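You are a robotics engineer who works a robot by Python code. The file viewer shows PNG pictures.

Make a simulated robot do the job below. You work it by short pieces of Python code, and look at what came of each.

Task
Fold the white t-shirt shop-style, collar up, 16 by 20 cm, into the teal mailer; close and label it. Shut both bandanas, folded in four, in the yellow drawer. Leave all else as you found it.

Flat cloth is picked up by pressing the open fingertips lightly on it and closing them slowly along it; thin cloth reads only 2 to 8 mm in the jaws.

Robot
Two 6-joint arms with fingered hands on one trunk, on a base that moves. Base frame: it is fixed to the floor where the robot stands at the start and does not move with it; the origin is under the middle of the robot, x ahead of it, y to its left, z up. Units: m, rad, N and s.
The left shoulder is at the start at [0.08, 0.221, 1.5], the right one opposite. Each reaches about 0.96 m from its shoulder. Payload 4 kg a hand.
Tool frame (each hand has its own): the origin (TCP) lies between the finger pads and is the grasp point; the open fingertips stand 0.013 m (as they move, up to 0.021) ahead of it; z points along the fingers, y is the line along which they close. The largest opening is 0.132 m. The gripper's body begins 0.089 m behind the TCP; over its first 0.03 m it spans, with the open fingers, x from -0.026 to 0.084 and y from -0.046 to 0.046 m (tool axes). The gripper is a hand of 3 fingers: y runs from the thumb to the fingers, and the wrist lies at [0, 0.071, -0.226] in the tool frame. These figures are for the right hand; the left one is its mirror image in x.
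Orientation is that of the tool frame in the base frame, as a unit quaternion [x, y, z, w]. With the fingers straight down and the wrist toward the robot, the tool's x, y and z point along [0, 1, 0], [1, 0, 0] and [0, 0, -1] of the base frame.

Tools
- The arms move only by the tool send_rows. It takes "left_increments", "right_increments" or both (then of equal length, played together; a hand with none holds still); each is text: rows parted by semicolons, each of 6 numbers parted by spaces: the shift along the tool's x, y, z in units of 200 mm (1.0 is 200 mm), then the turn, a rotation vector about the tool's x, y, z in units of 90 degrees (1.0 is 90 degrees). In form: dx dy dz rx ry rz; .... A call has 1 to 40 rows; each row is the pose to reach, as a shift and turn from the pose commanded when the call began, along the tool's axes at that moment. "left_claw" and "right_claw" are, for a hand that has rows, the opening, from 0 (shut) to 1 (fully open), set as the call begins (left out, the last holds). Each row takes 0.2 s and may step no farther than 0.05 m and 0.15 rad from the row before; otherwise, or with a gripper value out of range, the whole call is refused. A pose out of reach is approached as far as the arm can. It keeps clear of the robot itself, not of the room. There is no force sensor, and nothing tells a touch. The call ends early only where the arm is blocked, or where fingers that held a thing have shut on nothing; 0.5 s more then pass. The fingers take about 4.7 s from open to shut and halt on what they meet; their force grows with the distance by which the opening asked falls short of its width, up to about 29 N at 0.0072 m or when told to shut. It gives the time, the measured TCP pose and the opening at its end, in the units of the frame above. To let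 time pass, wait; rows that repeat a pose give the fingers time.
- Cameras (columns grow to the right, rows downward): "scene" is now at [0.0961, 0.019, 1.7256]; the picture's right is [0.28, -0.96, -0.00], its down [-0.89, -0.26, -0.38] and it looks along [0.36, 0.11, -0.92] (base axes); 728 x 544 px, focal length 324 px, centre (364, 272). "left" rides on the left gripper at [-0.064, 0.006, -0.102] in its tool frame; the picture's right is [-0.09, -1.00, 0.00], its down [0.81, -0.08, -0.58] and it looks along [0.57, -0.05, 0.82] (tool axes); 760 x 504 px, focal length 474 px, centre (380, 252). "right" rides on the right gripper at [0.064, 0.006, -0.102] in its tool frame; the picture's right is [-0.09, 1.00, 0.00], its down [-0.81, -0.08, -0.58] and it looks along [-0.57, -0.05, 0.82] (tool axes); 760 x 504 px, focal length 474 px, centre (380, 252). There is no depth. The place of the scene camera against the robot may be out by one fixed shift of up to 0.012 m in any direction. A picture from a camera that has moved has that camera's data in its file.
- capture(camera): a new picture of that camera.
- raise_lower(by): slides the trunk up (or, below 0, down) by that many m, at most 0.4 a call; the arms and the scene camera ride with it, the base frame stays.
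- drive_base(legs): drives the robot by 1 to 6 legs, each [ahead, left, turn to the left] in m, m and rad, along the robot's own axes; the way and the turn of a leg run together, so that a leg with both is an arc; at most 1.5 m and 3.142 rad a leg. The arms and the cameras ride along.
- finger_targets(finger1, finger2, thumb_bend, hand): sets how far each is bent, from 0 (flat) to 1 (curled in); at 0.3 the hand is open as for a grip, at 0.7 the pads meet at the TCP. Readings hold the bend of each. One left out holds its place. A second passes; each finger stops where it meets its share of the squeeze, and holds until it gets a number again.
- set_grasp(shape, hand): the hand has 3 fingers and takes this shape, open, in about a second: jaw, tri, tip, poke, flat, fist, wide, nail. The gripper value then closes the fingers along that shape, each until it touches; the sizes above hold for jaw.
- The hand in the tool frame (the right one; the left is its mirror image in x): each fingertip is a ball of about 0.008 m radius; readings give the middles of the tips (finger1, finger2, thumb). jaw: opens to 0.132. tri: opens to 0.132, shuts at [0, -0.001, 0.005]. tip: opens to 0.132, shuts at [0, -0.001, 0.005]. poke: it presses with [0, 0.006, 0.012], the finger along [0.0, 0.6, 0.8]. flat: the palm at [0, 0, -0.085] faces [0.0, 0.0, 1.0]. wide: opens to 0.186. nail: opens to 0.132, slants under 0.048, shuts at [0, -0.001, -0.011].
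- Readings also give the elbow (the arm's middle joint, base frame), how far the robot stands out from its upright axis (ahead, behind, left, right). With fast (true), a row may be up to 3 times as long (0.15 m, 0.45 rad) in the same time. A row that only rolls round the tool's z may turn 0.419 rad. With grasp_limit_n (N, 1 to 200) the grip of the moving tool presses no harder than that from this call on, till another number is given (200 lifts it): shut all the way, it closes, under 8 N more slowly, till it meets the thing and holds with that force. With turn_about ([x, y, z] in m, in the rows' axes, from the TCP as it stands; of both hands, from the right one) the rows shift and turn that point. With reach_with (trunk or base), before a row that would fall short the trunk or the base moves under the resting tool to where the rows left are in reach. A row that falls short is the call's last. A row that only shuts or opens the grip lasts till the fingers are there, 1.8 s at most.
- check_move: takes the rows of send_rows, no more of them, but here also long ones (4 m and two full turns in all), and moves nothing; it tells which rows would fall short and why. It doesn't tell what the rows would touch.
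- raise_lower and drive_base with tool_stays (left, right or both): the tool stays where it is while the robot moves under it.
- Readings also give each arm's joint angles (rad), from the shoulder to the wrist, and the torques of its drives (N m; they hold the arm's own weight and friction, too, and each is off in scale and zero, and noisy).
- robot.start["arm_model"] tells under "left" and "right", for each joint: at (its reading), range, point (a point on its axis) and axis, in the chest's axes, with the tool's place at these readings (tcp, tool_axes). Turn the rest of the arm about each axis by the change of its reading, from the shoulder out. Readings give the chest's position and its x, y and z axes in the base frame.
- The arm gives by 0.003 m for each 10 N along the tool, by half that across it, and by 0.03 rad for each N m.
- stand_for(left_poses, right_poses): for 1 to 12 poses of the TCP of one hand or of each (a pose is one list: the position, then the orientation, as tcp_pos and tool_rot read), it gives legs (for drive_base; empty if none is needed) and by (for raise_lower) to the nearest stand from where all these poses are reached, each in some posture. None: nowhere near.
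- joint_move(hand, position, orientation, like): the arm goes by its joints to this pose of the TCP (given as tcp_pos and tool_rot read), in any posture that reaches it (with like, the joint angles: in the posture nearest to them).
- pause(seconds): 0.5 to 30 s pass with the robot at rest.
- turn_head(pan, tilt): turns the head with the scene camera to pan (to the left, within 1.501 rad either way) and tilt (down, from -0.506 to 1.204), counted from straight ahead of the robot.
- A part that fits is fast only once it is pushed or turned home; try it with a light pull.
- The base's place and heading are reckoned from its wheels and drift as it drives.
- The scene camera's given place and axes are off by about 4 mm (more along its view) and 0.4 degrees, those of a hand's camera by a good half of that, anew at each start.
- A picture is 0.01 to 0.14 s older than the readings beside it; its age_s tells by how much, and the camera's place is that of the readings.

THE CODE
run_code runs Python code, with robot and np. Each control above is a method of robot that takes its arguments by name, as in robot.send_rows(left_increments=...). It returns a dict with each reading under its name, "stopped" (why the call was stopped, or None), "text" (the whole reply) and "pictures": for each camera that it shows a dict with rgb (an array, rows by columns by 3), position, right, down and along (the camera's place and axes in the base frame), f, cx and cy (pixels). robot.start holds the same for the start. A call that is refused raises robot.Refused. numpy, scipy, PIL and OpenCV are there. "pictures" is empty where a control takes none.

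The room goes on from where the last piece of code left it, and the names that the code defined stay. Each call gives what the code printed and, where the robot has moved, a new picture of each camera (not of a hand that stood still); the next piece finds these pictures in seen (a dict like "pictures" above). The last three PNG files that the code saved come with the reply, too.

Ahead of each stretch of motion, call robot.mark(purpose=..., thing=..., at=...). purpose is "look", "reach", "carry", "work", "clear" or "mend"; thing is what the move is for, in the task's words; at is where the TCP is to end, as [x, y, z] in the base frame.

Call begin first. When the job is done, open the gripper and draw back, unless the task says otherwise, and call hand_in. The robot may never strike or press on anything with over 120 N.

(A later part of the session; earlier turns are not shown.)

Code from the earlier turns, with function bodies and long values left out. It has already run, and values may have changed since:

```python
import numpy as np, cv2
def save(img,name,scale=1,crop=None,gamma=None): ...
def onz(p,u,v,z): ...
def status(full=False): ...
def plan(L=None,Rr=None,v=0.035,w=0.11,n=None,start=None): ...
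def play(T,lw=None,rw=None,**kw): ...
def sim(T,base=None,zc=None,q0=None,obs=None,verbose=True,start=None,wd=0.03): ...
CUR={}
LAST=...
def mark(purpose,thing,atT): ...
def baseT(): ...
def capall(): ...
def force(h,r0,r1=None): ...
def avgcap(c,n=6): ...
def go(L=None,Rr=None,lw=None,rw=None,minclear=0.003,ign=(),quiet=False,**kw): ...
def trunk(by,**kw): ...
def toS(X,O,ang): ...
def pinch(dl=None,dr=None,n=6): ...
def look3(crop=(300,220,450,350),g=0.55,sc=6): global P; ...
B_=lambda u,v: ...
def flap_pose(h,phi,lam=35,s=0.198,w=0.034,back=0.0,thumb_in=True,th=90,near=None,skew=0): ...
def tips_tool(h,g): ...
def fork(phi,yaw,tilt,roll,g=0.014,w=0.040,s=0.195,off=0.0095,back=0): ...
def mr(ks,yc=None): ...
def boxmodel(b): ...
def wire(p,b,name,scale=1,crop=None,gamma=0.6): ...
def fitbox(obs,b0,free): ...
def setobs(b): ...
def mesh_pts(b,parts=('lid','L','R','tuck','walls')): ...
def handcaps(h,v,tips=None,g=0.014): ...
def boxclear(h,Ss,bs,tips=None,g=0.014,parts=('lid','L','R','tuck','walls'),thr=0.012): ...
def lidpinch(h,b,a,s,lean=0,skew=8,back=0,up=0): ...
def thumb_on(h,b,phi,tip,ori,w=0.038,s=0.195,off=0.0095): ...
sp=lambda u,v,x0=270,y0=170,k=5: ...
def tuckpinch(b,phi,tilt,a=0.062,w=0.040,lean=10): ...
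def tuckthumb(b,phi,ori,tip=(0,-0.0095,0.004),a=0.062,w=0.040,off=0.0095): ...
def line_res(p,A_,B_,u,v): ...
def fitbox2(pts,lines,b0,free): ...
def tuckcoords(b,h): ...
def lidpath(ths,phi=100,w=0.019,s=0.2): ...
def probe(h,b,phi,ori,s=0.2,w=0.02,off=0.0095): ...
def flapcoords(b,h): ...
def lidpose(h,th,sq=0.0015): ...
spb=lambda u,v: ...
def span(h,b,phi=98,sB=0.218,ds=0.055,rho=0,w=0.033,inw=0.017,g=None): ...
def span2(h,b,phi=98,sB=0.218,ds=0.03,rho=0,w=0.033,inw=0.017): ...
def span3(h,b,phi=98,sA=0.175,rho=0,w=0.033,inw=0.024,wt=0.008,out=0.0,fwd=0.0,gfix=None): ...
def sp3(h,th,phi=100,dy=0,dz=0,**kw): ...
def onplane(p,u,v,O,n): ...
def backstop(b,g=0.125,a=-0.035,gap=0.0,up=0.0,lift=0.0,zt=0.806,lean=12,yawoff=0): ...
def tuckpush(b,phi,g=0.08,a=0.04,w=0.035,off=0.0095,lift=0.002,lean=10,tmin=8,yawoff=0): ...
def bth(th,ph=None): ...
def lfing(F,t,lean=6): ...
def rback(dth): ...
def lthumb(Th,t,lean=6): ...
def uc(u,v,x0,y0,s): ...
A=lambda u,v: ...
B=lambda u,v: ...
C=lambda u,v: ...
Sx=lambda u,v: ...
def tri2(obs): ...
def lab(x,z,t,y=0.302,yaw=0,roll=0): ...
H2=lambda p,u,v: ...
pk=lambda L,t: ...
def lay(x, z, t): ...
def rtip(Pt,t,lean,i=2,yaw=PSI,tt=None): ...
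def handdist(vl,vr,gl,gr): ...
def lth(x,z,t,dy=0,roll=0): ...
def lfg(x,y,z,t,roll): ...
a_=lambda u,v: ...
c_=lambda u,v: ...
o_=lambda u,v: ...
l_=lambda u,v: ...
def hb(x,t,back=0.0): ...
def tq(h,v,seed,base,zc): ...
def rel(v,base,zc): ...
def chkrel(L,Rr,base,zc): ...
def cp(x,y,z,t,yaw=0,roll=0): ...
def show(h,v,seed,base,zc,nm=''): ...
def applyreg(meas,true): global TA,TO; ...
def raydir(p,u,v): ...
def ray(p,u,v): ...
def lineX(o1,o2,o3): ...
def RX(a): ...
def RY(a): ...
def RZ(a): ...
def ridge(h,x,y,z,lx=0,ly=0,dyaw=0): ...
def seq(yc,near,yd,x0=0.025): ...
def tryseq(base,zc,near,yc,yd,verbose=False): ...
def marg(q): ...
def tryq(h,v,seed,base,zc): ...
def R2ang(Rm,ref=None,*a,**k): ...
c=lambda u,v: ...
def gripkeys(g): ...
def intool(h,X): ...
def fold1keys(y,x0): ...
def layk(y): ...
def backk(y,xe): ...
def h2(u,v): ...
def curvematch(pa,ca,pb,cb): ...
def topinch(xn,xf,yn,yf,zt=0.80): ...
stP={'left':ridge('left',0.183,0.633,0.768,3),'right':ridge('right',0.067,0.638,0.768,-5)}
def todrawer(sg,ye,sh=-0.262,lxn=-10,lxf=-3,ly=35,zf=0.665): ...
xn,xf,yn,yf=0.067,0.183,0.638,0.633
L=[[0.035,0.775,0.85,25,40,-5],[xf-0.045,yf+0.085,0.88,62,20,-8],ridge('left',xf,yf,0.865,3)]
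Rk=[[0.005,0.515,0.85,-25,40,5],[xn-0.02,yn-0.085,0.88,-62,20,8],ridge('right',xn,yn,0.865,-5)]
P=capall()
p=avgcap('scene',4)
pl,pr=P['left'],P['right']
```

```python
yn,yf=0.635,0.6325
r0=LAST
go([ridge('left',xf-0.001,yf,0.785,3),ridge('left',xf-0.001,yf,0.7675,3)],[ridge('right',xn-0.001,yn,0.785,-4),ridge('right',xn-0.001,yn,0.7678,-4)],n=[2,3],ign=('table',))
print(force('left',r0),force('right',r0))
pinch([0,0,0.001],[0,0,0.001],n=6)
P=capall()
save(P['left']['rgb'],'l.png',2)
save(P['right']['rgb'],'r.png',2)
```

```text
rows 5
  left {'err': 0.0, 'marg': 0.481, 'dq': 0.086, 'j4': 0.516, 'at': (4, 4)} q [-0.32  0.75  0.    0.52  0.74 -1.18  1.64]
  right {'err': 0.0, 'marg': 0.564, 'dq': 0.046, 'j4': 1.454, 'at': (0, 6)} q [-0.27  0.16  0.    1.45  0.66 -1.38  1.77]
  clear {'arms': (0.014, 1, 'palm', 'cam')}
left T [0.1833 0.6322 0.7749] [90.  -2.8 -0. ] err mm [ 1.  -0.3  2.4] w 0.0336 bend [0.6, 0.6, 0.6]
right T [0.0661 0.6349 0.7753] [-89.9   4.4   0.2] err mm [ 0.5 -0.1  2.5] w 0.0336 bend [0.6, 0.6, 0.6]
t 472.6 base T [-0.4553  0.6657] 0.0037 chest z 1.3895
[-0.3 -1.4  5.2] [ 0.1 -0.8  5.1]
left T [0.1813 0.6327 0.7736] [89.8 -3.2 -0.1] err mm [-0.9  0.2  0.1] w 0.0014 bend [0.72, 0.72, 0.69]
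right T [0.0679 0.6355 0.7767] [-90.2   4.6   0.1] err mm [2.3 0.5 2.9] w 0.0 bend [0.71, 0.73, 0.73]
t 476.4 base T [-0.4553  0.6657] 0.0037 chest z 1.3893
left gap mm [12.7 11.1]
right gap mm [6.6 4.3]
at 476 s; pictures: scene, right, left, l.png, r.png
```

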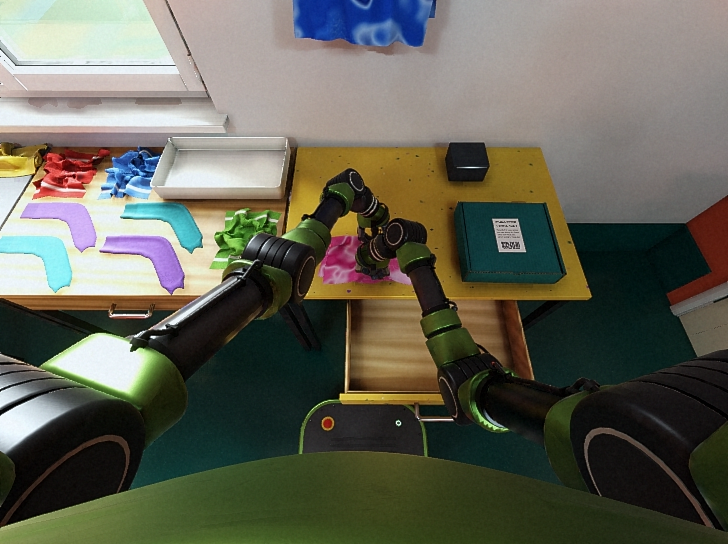

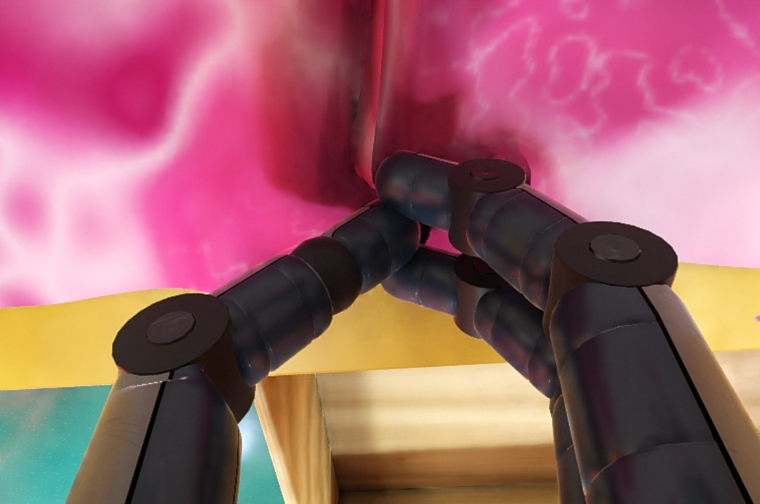

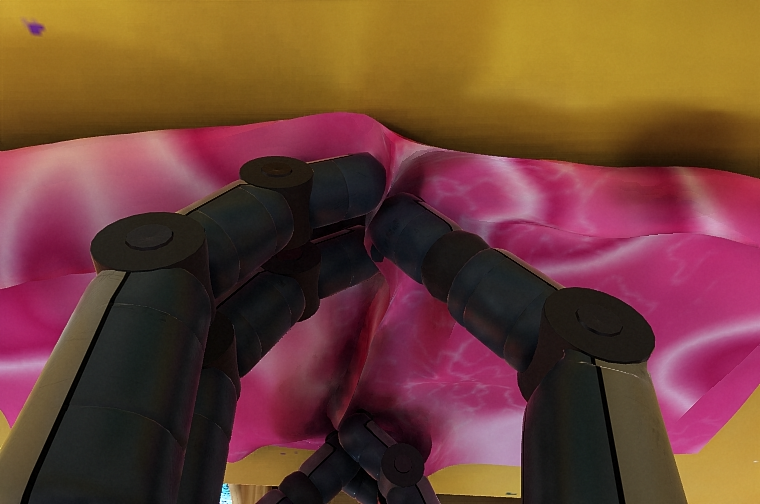

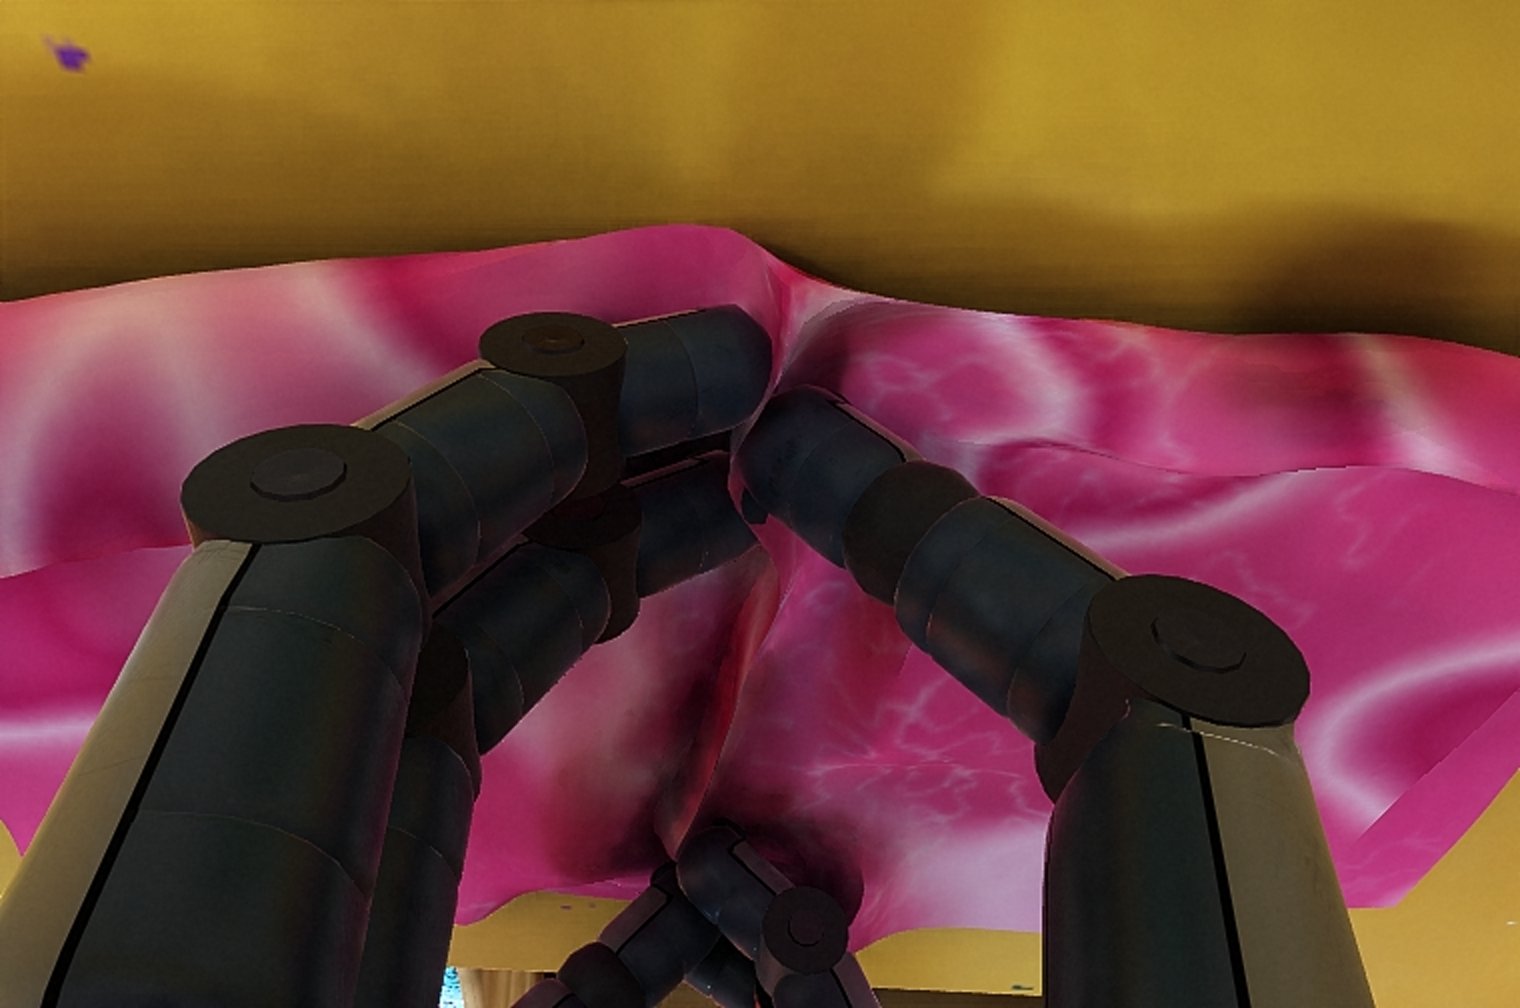

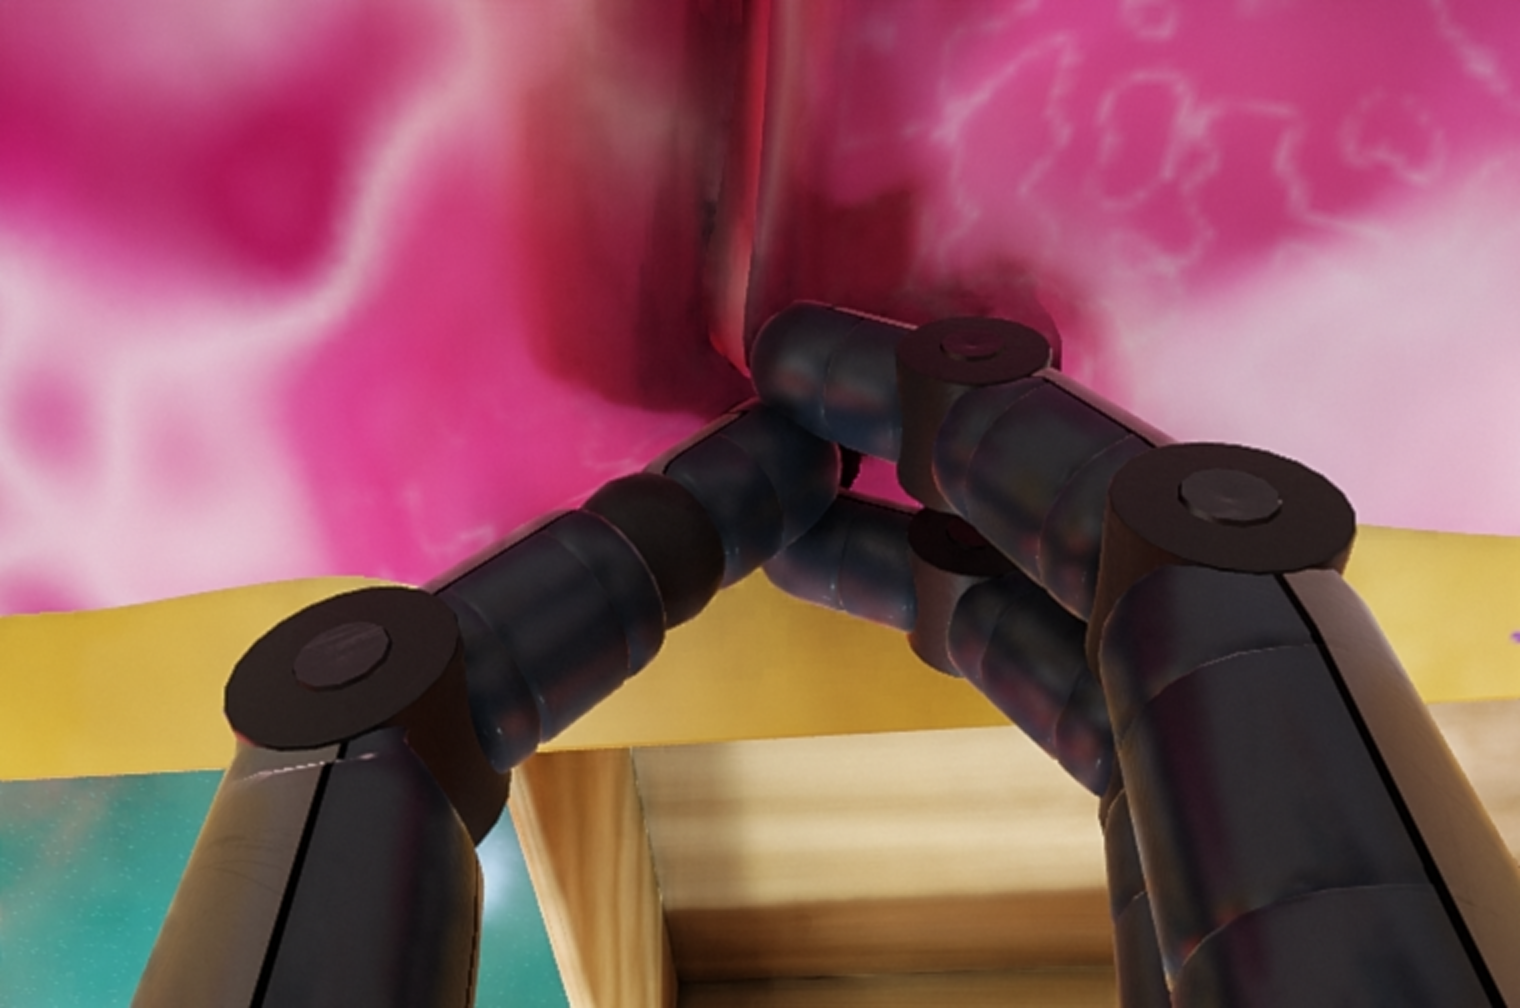

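```python
pl,pr=P['left'],P['right']
print('lower right',[np.round(onz(pl,*h2(*uv),0.761),3) for uv in[(1395,905),(1450,850),(1518,770)]])
print('upper right',[np.round(onz(pl,*h2(*uv),0.763),3) for uv in[(1360,838),(1440,762),(1518,690)]])
print('left',[np.round(onz(pl,*h2(*uv),0.763),3) for uv in[(20,850),(0,822)]])
print('fold',[np.round(onz(pl,*h2(*uv),0.768),3) for uv in[(0,302),(300,262),(700,224),(900,300),(1300,335)]])
print('near',[np.round(onz(pl,*h2(*uv),0.762),3) for uv in[(460,925),(540,890),(620,897),(860,948),(950,928),(1040,930)]])
p=avgcap('scene',6); save(p['rgb'],'s.png',8,(300,215,440,305))
save(pl['rgb'],'l.png',5,(240,340,520,504),0.6)
save(pr['rgb'],'r.png',5,(260,100,540,330),0.6)
print(LAST['left_fingertips'],LAST['right_fingertips'],force('left',r0),force('right',r0))
```

```text
lower right [array([0.059, 0.472, 0.761]), array([0.082, 0.472, 0.761]), array([0.111, 0.474, 0.761])]
upper right [array([0.088, 0.496, 0.763]), array([0.114, 0.493, 0.763]), array([0.136, 0.49 , 0.763])]
left [array([0.058, 0.777, 0.763]), array([0.068, 0.777, 0.763])]
fold [array([0.193, 0.725, 0.768]), array([0.201, 0.687, 0.768]), array([0.21 , 0.64 , 0.768]), array([0.203, 0.615, 0.768]), array([0.203, 0.564, 0.768])]
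near [array([0.032, 0.688, 0.762]), array([0.05 , 0.668, 0.762]), array([0.048, 0.65 , 0.762]), array([0.03 , 0.592, 0.762]), array([0.042, 0.573, 0.762]), array([0.043, 0.551, 0.762])]
[[-0.012, 0.0039, 0.0027], [0.0125, 0.0023, 0.0051], [-0.0001, -0.0088, 0.0016]] [[0.0117, 0.0063, 0.0057], [-0.0121, 0.004, -0.0003], [-0.0004, -0.0003, 0.0015]] [-3.8 -0.8  3.4] [ 4.5 -0.   5.9]
at 476 s; pictures: s.png, l.png, r.png
```

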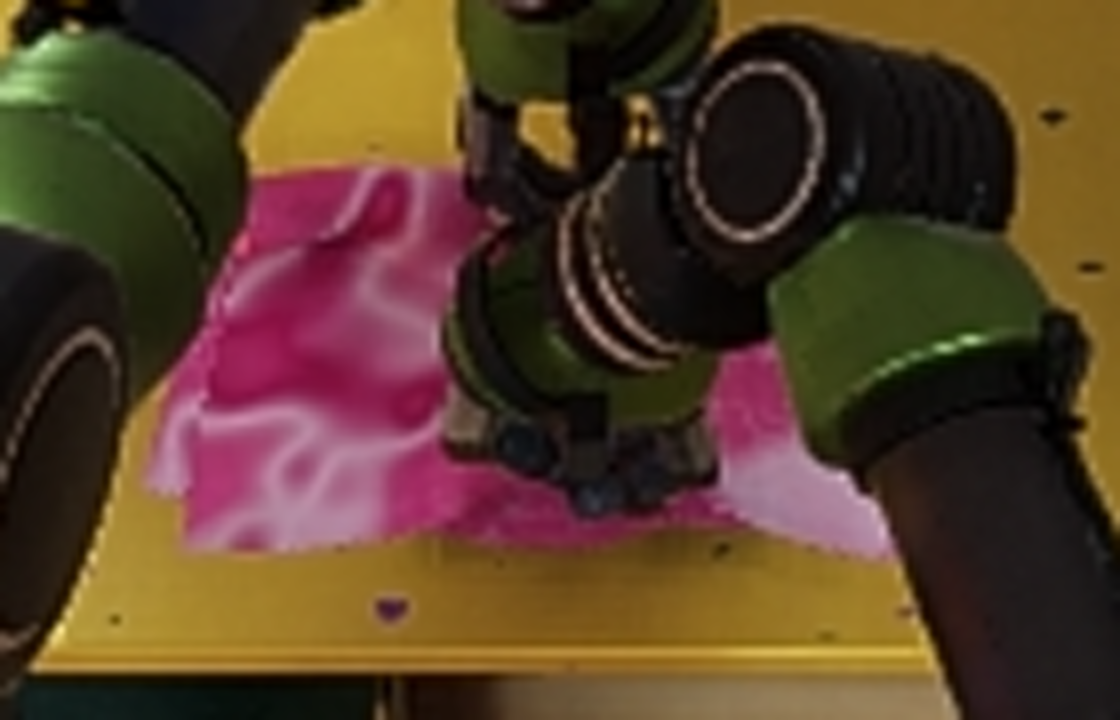

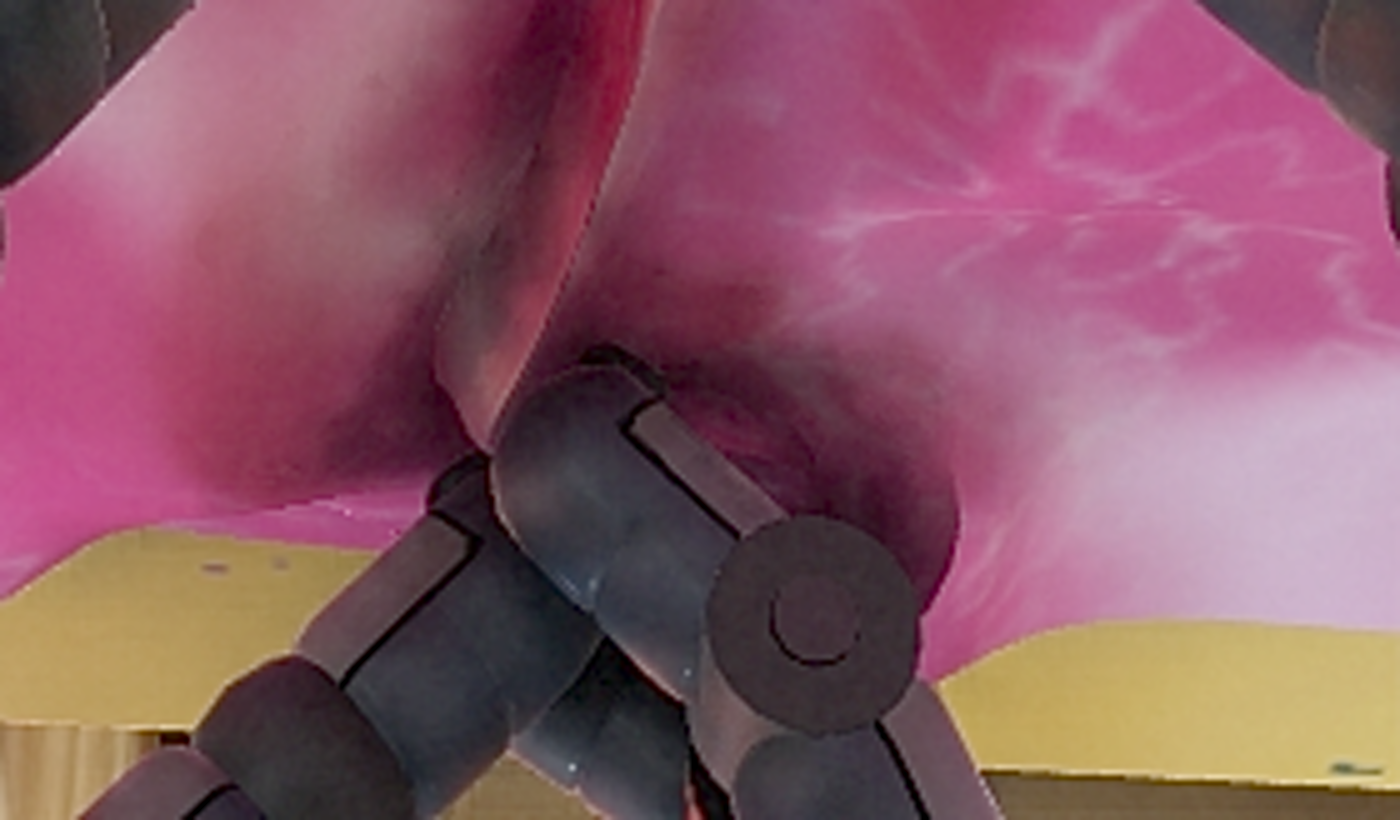

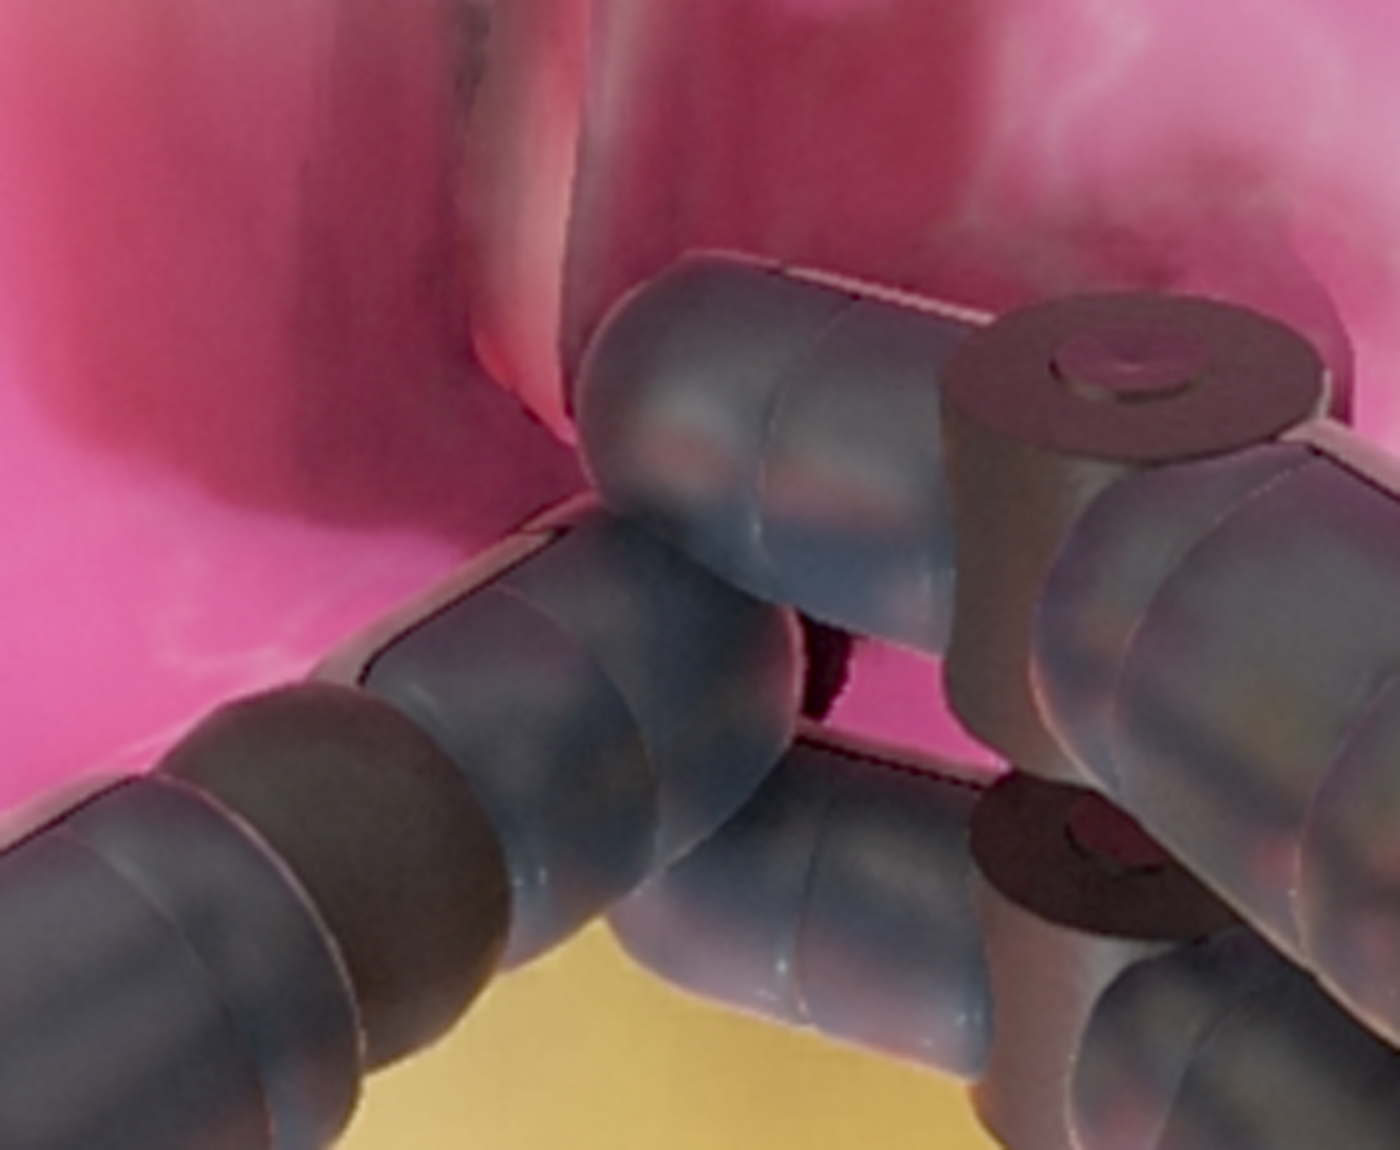

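```python
print(LAST['trunk travel left (down, up)'],LAST['stands out'])
print([np.round(onz(p,*uc(*uv,300,215,8),0.762),3) for uv in[(148,488),(178,497),(185,548),(205,400),(165,400),(215,310),(250,178),(330,168)]])
def S(L,Rk,st,q0,zc,base=None,wd=0.02,**kw):
    T=plan(L,Rk,start=st,**kw); q,res,m=sim(T,q0=q0,start=st,wd=wd,zc=zc,base=base)
    return {h:T[h][-1] for h in T},q
def both(xn,xf,y,z,lxn,lxf,ly=0): return ridge('left',xf,y,z,lxf,ly),ridge('right',xn,y,z,lxn,ly)
def keys(lst):
    K=[both(*a) for a in lst]; return [k[0] for k in K],[k[1] for k in K]
st={h:CUR[h].copy() for h in CUR}
print('to left end')
st,q=S(*keys([(0.067,0.183,0.64,0.81,-4,3),(0.083,0.198,0.76,0.81,-4,3),(0.083,0.198,0.76,0.768,-4,3)]),st,None,1.389)
print('lift')
st,q=S(*keys([(0.083,0.198,0.73,0.85,-10,-3),(0.083,0.198,0.68,0.935,-15,-8)]),st,q,1.389)
for h in st: st[h]=st[h]+[0,0,0.16,0,0,0]
print('carry')
st,q=S(*keys([(-0.05,0.065,0.65,1.095,-20,-12),(-0.16,-0.045,0.635,1.09,-22,-14),(-0.19,-0.075,0.635,1.05,-18,-10)]),st,q,1.549)
print('down, trunk high')
st2,q2=S(*keys([(-0.2,-0.085,0.635,0.965,-12,-5),(-0.2,-0.085,0.55,0.885,-10,-3,-5),(-0.2,-0.085,0.47,0.80,-10,-3,-5),(-0.203,-0.088,0.53,0.72,-10,-3,15),(-0.205,-0.09,0.605,0.665,-10,-3,35)]),dict(st),q,1.549)
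for h in st: st[h]=st[h]-[0,0,0.09,0,0,0]
print('down, trunk 1.459')
st2,q2=S(*keys([(-0.2,-0.085,0.62,0.95,-12,-5),(-0.2,-0.085,0.55,0.885,-10,-3,-5),(-0.2,-0.085,0.47,0.80,-10,-3,-5),(-0.203,-0.088,0.53,0.72,-10,-3,15),(-0.205,-0.09,0.605,0.665,-10,-3,35)]),dict(st),q,1.459)
```

```text
[-0.642, 0.198] [0.73, 0.29, 0.31, 0.31]
[array([0.07 , 0.794, 0.762]), array([0.067, 0.783, 0.762]), array([0.046, 0.779, 0.762]), array([0.107, 0.775, 0.762]), array([0.107, 0.79 , 0.762]), array([0.146, 0.773, 0.762]), array([0.206, 0.762, 0.762]), array([0.21 , 0.731, 0.762])]
to left end
rows 8
  left {'err': 0.0, 'marg': 0.513, 'dq': 0.185, 'j4': 0.646, 'at': (5, 6)} q [-0.1   0.68  0.    0.65  0.72 -1.36  1.52]
  right {'err': 0.0, 'marg': 0.542, 'dq': 0.089, 'j4': 1.195, 'at': (1, 6)} q [-0.5   0.34  0.    1.19  0.62 -1.18  1.92]
  clear {'arms': (0.013, 5, 'palm', 'cam')}
lift
rows 7
  left {'err': 0.0, 'marg': 0.421, 'dq': 0.173, 'j4': 0.796, 'at': (6, 6)} q [-0.25  0.53  0.    1.39  0.64 -1.59  1.89]
  right {'err': 0.0, 'marg': 0.455, 'dq': 0.129, 'j4': 1.287, 'at': (6, 6)} q [-0.39  0.2   0.    1.87  0.54 -1.55  2.01]
  clear {'arms': (0.009, 6, 'neck', 'cam')}
carry
rows 10
  left {'err': 0.0, 'marg': 0.39, 'dq': 0.126, 'j4': 1.468, 'at': (7, 4)} q [-0.61 -0.13  0.    2.13  0.47 -1.45  2.19]
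  right {'err': 0.0, 'marg': 0.06, 'dq': 0.112, 'j4': 1.939, 'at': (7, 4)} q [-0.82 -0.59  0.    2.43  0.29 -1.15  2.26]
  clear {'arms': (0.008, 6, 'neck', 'cam')}
down, trunk high
rows 17
  left {'err': 0.062, 'marg': 0.0, 'dq': 0.512, 'j4': 0.035, 'at': (13, 4)} q [-0.33  0.35  0.    0.03  1.85 -1.14  0.33]
  right {'err': 0.0, 'marg': 0.186, 'dq': 0.434, 'j4': 0.623, 'at': (0, 4)} q [-1.07  0.09  0.    0.62 -0.13 -0.57  2.64]
  clear {'arms': (0.01, 0, 'neck', 'cam'), 'table': (0.051, 14, 'left', 'cam'), 'dfront': (-0.006, 16, 'right', 'palm'), 'handle': (0.058, 13, 'right', 'f'), 'dleft': (0.003, 16, 'right', 'palm'), 'dfloor': (0.005, 16, 'right', 'th')}
down, trunk 1.459
rows 15
  left {'err': 0.0, 'marg': 0.468, 'dq': 0.323, 'j4': 0.646, 'at': (0, 4)} q [-0.33  0.11  0.    0.65  1.65 -1.13  0.75]
  right {'err': 0.0, 'marg': 0.135, 'dq': 0.41, 'j4': 1.265, 'at': (0, 4)} q [-1.07 -0.16  0.    1.27 -0.08 -0.96  2.58]
  clear {'arms': (0.011, 0, 'neck', 'cam'), 'table': (0.012, 14, 'left', 'cam'), 'dfront': (-0.006, 14, 'right', 'palm'), 'handle': (0.058, 11, 'right', 'f'), 'dleft': (0.003, 14, 'right', 'palm'), 'dfloor': (0.002, 14, 'left', 'f')}
at 476 s; pictures: none, as the robot has not moved
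```

```python
mark('mend','pink bandana',[0.14,0.76,0.815])
T={'left':np.array([ridge('left',0.181,0.6325,0.772,3)]*2),'right':np.array([ridge('right',0.067,0.635,0.773,-4)]*2)}
play(T)
T={'left':np.array([ridge('left',0.181,0.6325,z,3) for z in(0.773,0.774,0.775,0.777,0.782,0.795)]),'right':np.array([ridge('right',0.067,0.635,z,-4) for z in(0.774,0.775,0.776,0.778,0.783,0.795)])}
play(T,lw=0.033,rw=0.033); status()
L,Rk=keys([(0.071,0.186,0.665,0.812,-4,3),(0.080,0.195,0.755,0.815,-4,3)])
go(L,Rk,n=[2,3])
P=capall(); p=avgcap('scene',4)
save(p['rgb'],'s.png',6,(285,205,455,320))
save(P['left']['rgb'],'l.png',2)
save(P['right']['rgb'],'r.png',2)
```

```text
left T [0.1807 0.6325 0.7984] [89.9 -3.  -0.1] err mm [-0.6 -0.  -1.6] w 0.0334 bend [0.6, 0.6, 0.6]
right T [0.0666 0.6353 0.7994] [-90.    4.1  -0.1] err mm [-0.1  0.3 -0.6] w 0.0317 bend [0.6, 0.6, 0.61]
t 479.5 base T [-0.4553  0.6657] 0.0037 chest z 1.3893
rows 5
  left {'err': 0.0, 'marg': 0.501, 'dq': 0.063, 'j4': 0.787, 'at': (4, 6)} q [-0.11  0.61  0.    0.91  0.7  -1.51  1.65]
  right {'err': 0.0, 'marg': 0.567, 'dq': 0.07, 'j4': 1.367, 'at': (0, 6)} q [-0.5   0.32  0.    1.37  0.59 -1.3   2.  ]
  clear {'arms': (0.013, 0, 'palm', 'cam')}
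left T [0.1945 0.7557 0.8193] [89.9 -3.   0.2] err mm [-0.7  0.7 -0.7] w 0.0334 bend [0.6, 0.6, 0.6]
right T [0.0795 0.7554 0.8191] [-90.   4.  -0.] err mm [-0.2  0.4 -0.9] w 0.0317 bend [0.6, 0.6, 0.61]
t 481.3 base T [-0.4553  0.6657] 0.0037 chest z 1.3893
at 481 s; pictures: scene, right, left, s.png, l.png, r.png
```

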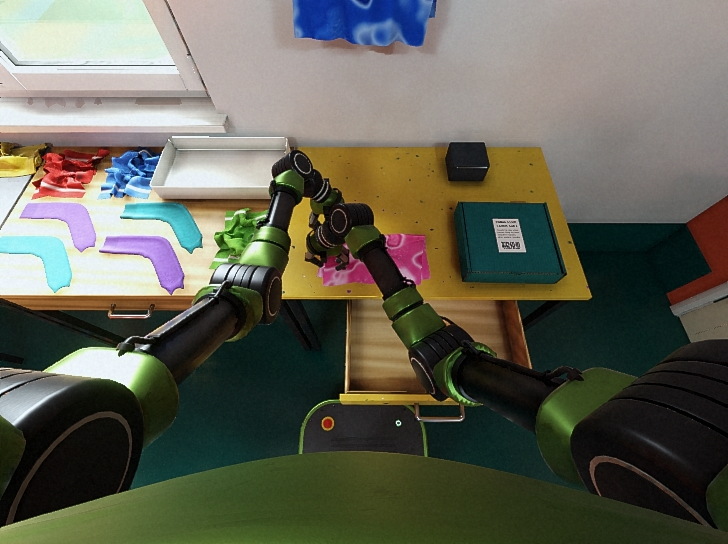

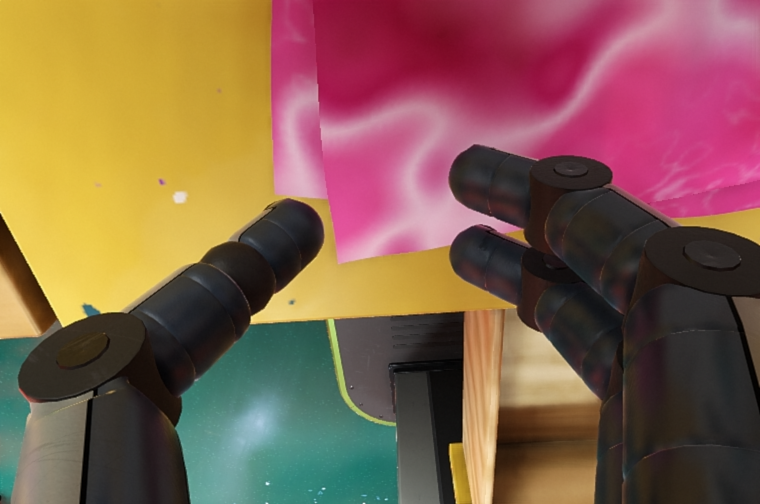

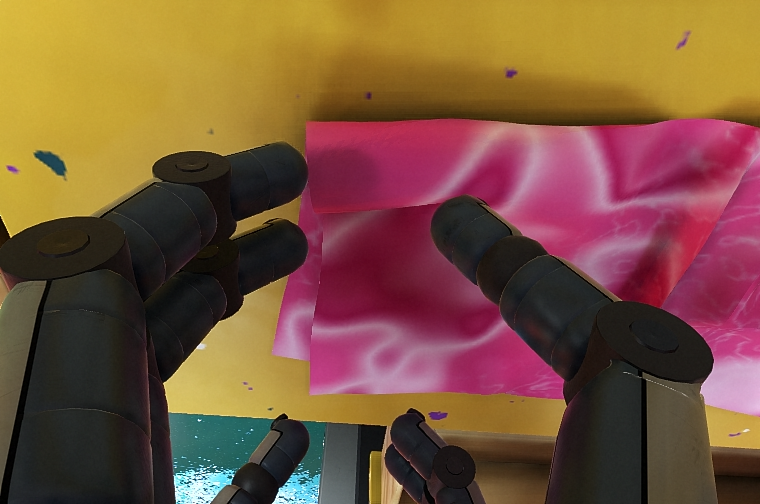

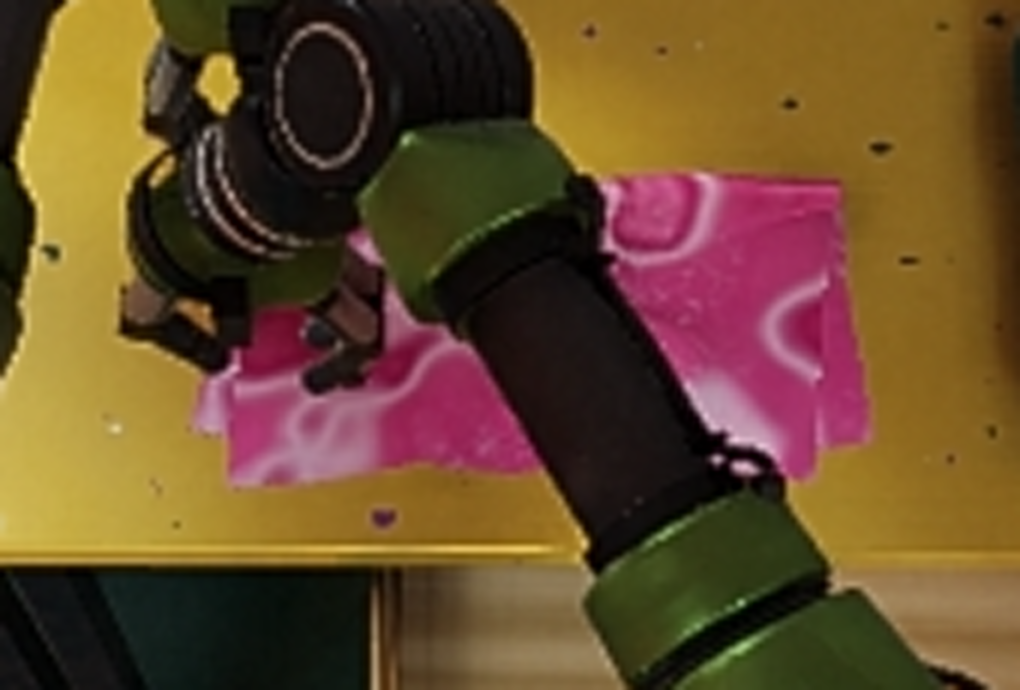

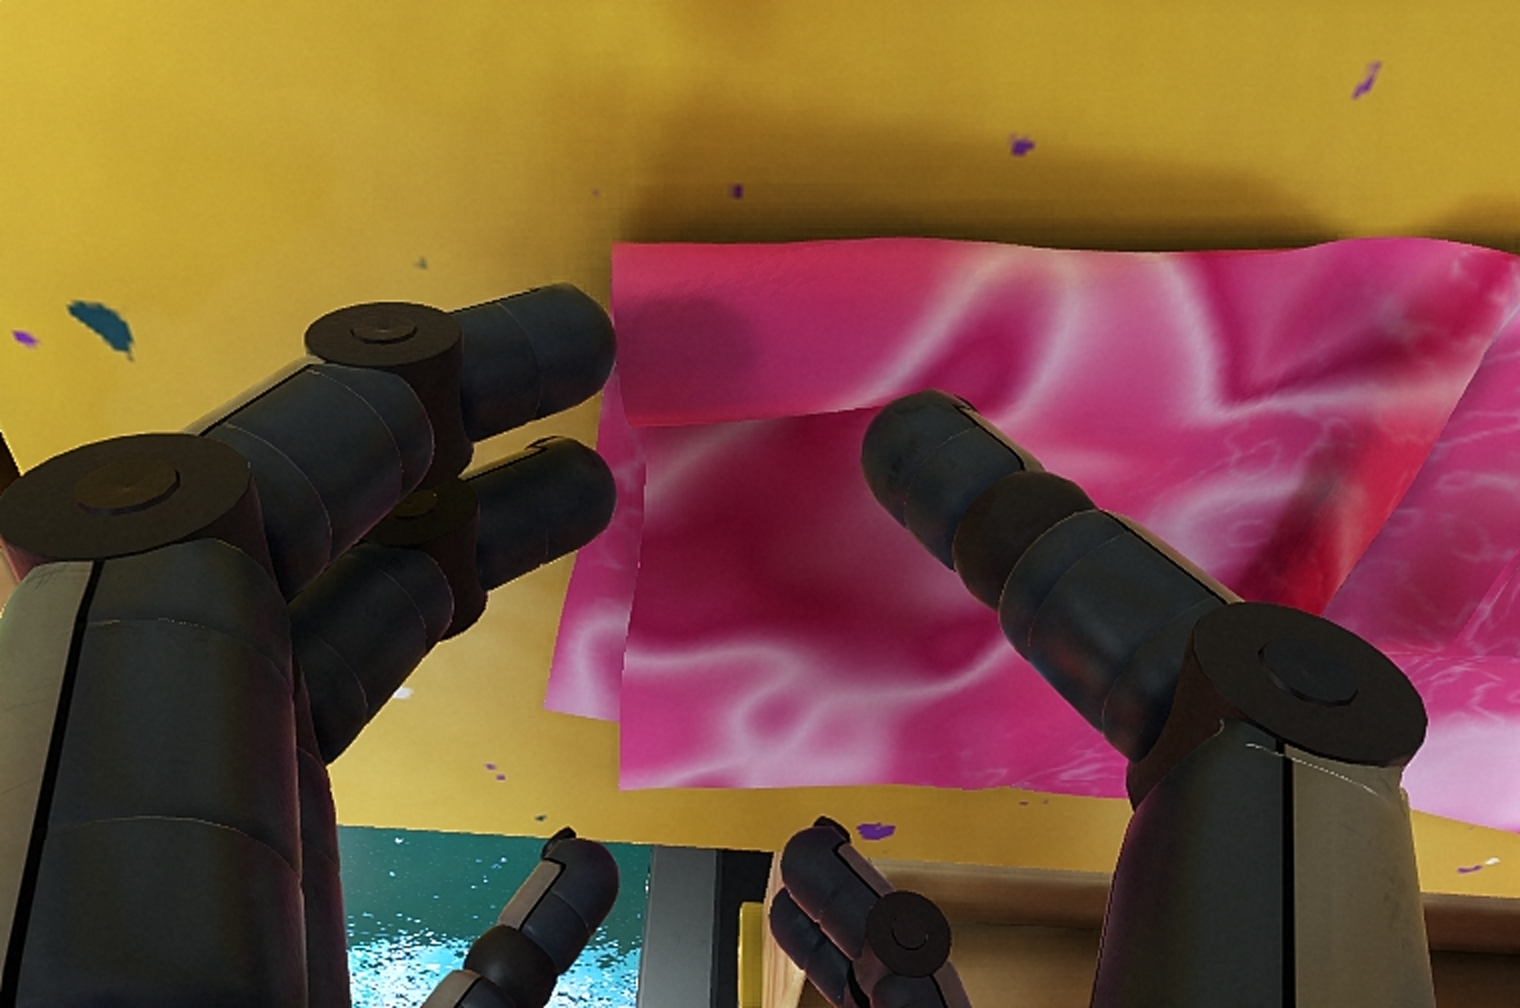

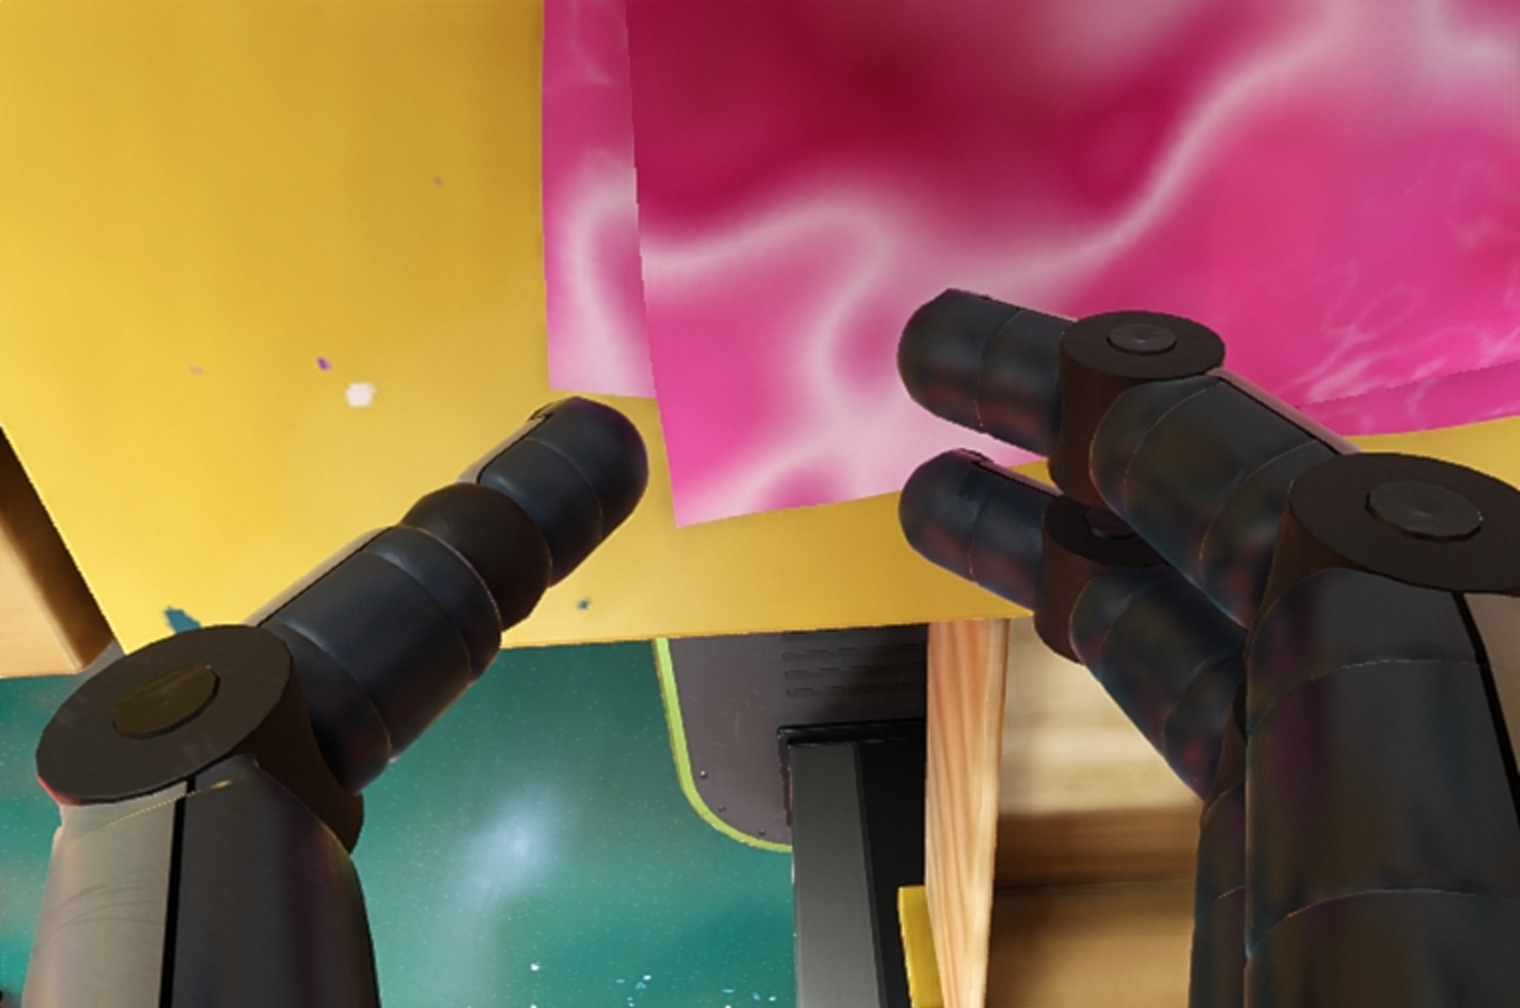

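```python
pl,pr=P['left'],P['right']
print('lower corner',tri2([(pl,*h2(545,708)),(pr,*h2(548,388))]))
print('upper corner',tri2([(pl,*h2(620,789)),(pr,*h2(677,527))]))
print('lower edge',[np.round(onz(pr,*h2(*uv),0.761),4) for uv in[(548,388),(543,200),(545,0)]],[np.round(onz(pl,*h2(*uv),0.761),4) for uv in[(575,570),(600,430),(612,380)]])
print('upper edge',[np.round(onz(pr,*h2(*uv),0.763),4) for uv in[(677,527),(655,398),(637,200),(626,0)]],[np.round(onz(pl,*h2(*uv),0.763),4) for uv in[(635,570),(645,480),(643,430)]])
for z in(0.765,0.772,0.78):
    print(z,'loop',[np.round(onz(pl,*h2(*uv),z),4) for uv in[(612,243),(630,427),(860,410),(930,238),(1250,250),(1400,238)]])
print('right end',[np.round(onz(p,*uc(*uv,285,205,6),0.762),3) for uv in[(840,183),(872,440),(812,478),(825,290)]])
```

```text
lower corner (array([0.0691, 0.7976, 0.7612]), [[-0.4, 0.1], [0.5, -0.1]])
upper corner (array([0.037 , 0.7779, 0.7619]), [[0.1, -0.0], [-0.1, 0.0]])
lower edge [array([0.0689, 0.7978, 0.761 ]), array([0.1029, 0.7916, 0.761 ]), array([0.1321, 0.7852, 0.761 ])] [array([0.1182, 0.7884, 0.761 ]), array([0.1572, 0.7823, 0.761 ]), array([0.1691, 0.7798, 0.761 ])]
upper edge [array([0.0377, 0.7776, 0.763 ]), array([0.0661, 0.7779, 0.763 ]), array([0.1019, 0.7756, 0.763 ]), array([0.1311, 0.7726, 0.763 ])] [array([0.1214, 0.7746, 0.763 ]), array([0.1469, 0.7728, 0.763 ]), array([0.1594, 0.7734, 0.763 ])]
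0.765 loop [array([0.1989, 0.7792, 0.765 ]), array([0.1612, 0.7758, 0.765 ]), array([0.1695, 0.7314, 0.765 ]), array([0.205, 0.725, 0.765]), array([0.2082, 0.6697, 0.765 ]), array([0.2127, 0.6452, 0.765 ])]
0.772 loop [array([0.202 , 0.7783, 0.772 ]), array([0.1659, 0.775 , 0.772 ]), array([0.1738, 0.7326, 0.772 ]), array([0.2078, 0.7265, 0.772 ]), array([0.2108, 0.6737, 0.772 ]), array([0.2151, 0.6503, 0.772 ])]
0.78 loop [array([0.2055, 0.7773, 0.78  ]), array([0.1714, 0.7742, 0.78  ]), array([0.1788, 0.7341, 0.78  ]), array([0.211 , 0.7283, 0.78  ]), array([0.2138, 0.6783, 0.78  ]), array([0.2179, 0.6562, 0.78  ])]
right end [array([0.211, 0.468, 0.762]), array([0.062, 0.466, 0.762]), array([0.042, 0.497, 0.762]), array([0.147, 0.481, 0.762])]
at 481 s; pictures: none, as the robot has not moved
```

```python
mark('mend','pink bandana',[0.174,0.741,0.775])
r0=LAST
L=[ridge('left',0.150,0.745,0.80,2),ridge('left',0.142,0.743,0.782,2),ridge('left',0.142,0.743,0.7688,2)]
Rk=[ridge('right',0.033,0.757,0.812,-5),ridge('right',0.026,0.757,0.805,-5),ridge('right',0.026,0.757,0.80,-5)]
go(L,Rk,n=[2,2,2],ign=('table',),quiet=True)
print(force('left',r0))
L=[ridge('left',0.175,0.741,0.7688,2),ridge('left',0.178,0.741,0.785,2),ridge('left',0.198,0.748,0.808,3)]
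Rk=[ridge('right',0.058,0.757,0.80,-5),ridge('right',0.063,0.757,0.802,-5),ridge('right',0.083,0.758,0.808,-4)]
go(L,Rk,n=[5,2,2],ign=('table',),quiet=True)
P=capall()
save(P['left']['rgb'],'l.png',2)
save(P['right']['rgb'],'r.png',2)
```

```text
left T [0.1416 0.7442 0.7752] [90.  -1.9  0.2] err mm [-0.6  1.2  1.4] w 0.0336 bend [0.6, 0.6, 0.6]
right T [0.0258 0.7574 0.8042] [-90.1   5.1  -0. ] err mm [ 0.3  0.4 -0.8] w 0.0317 bend [0.6, 0.6, 0.61]
t 482.9 base T [-0.4553  0.6657] 0.0037 chest z 1.3894
[1.1 0.2 7.1]
left T [0.198  0.7492 0.8123] [89.9 -3.1  0.1] err mm [-0.3  1.2 -0.7] w 0.0331 bend [0.6, 0.6, 0.6]
right T [0.0832 0.7586 0.8119] [-90.   4.  -0.] err mm [ 0.5  0.6 -1.1] w 0.0317 bend [0.6, 0.6, 0.61]
t 485.8 base T [-0.4553  0.6657] 0.0037 chest z 1.3893
at 486 s; pictures: scene, right, left, l.png, r.png
```

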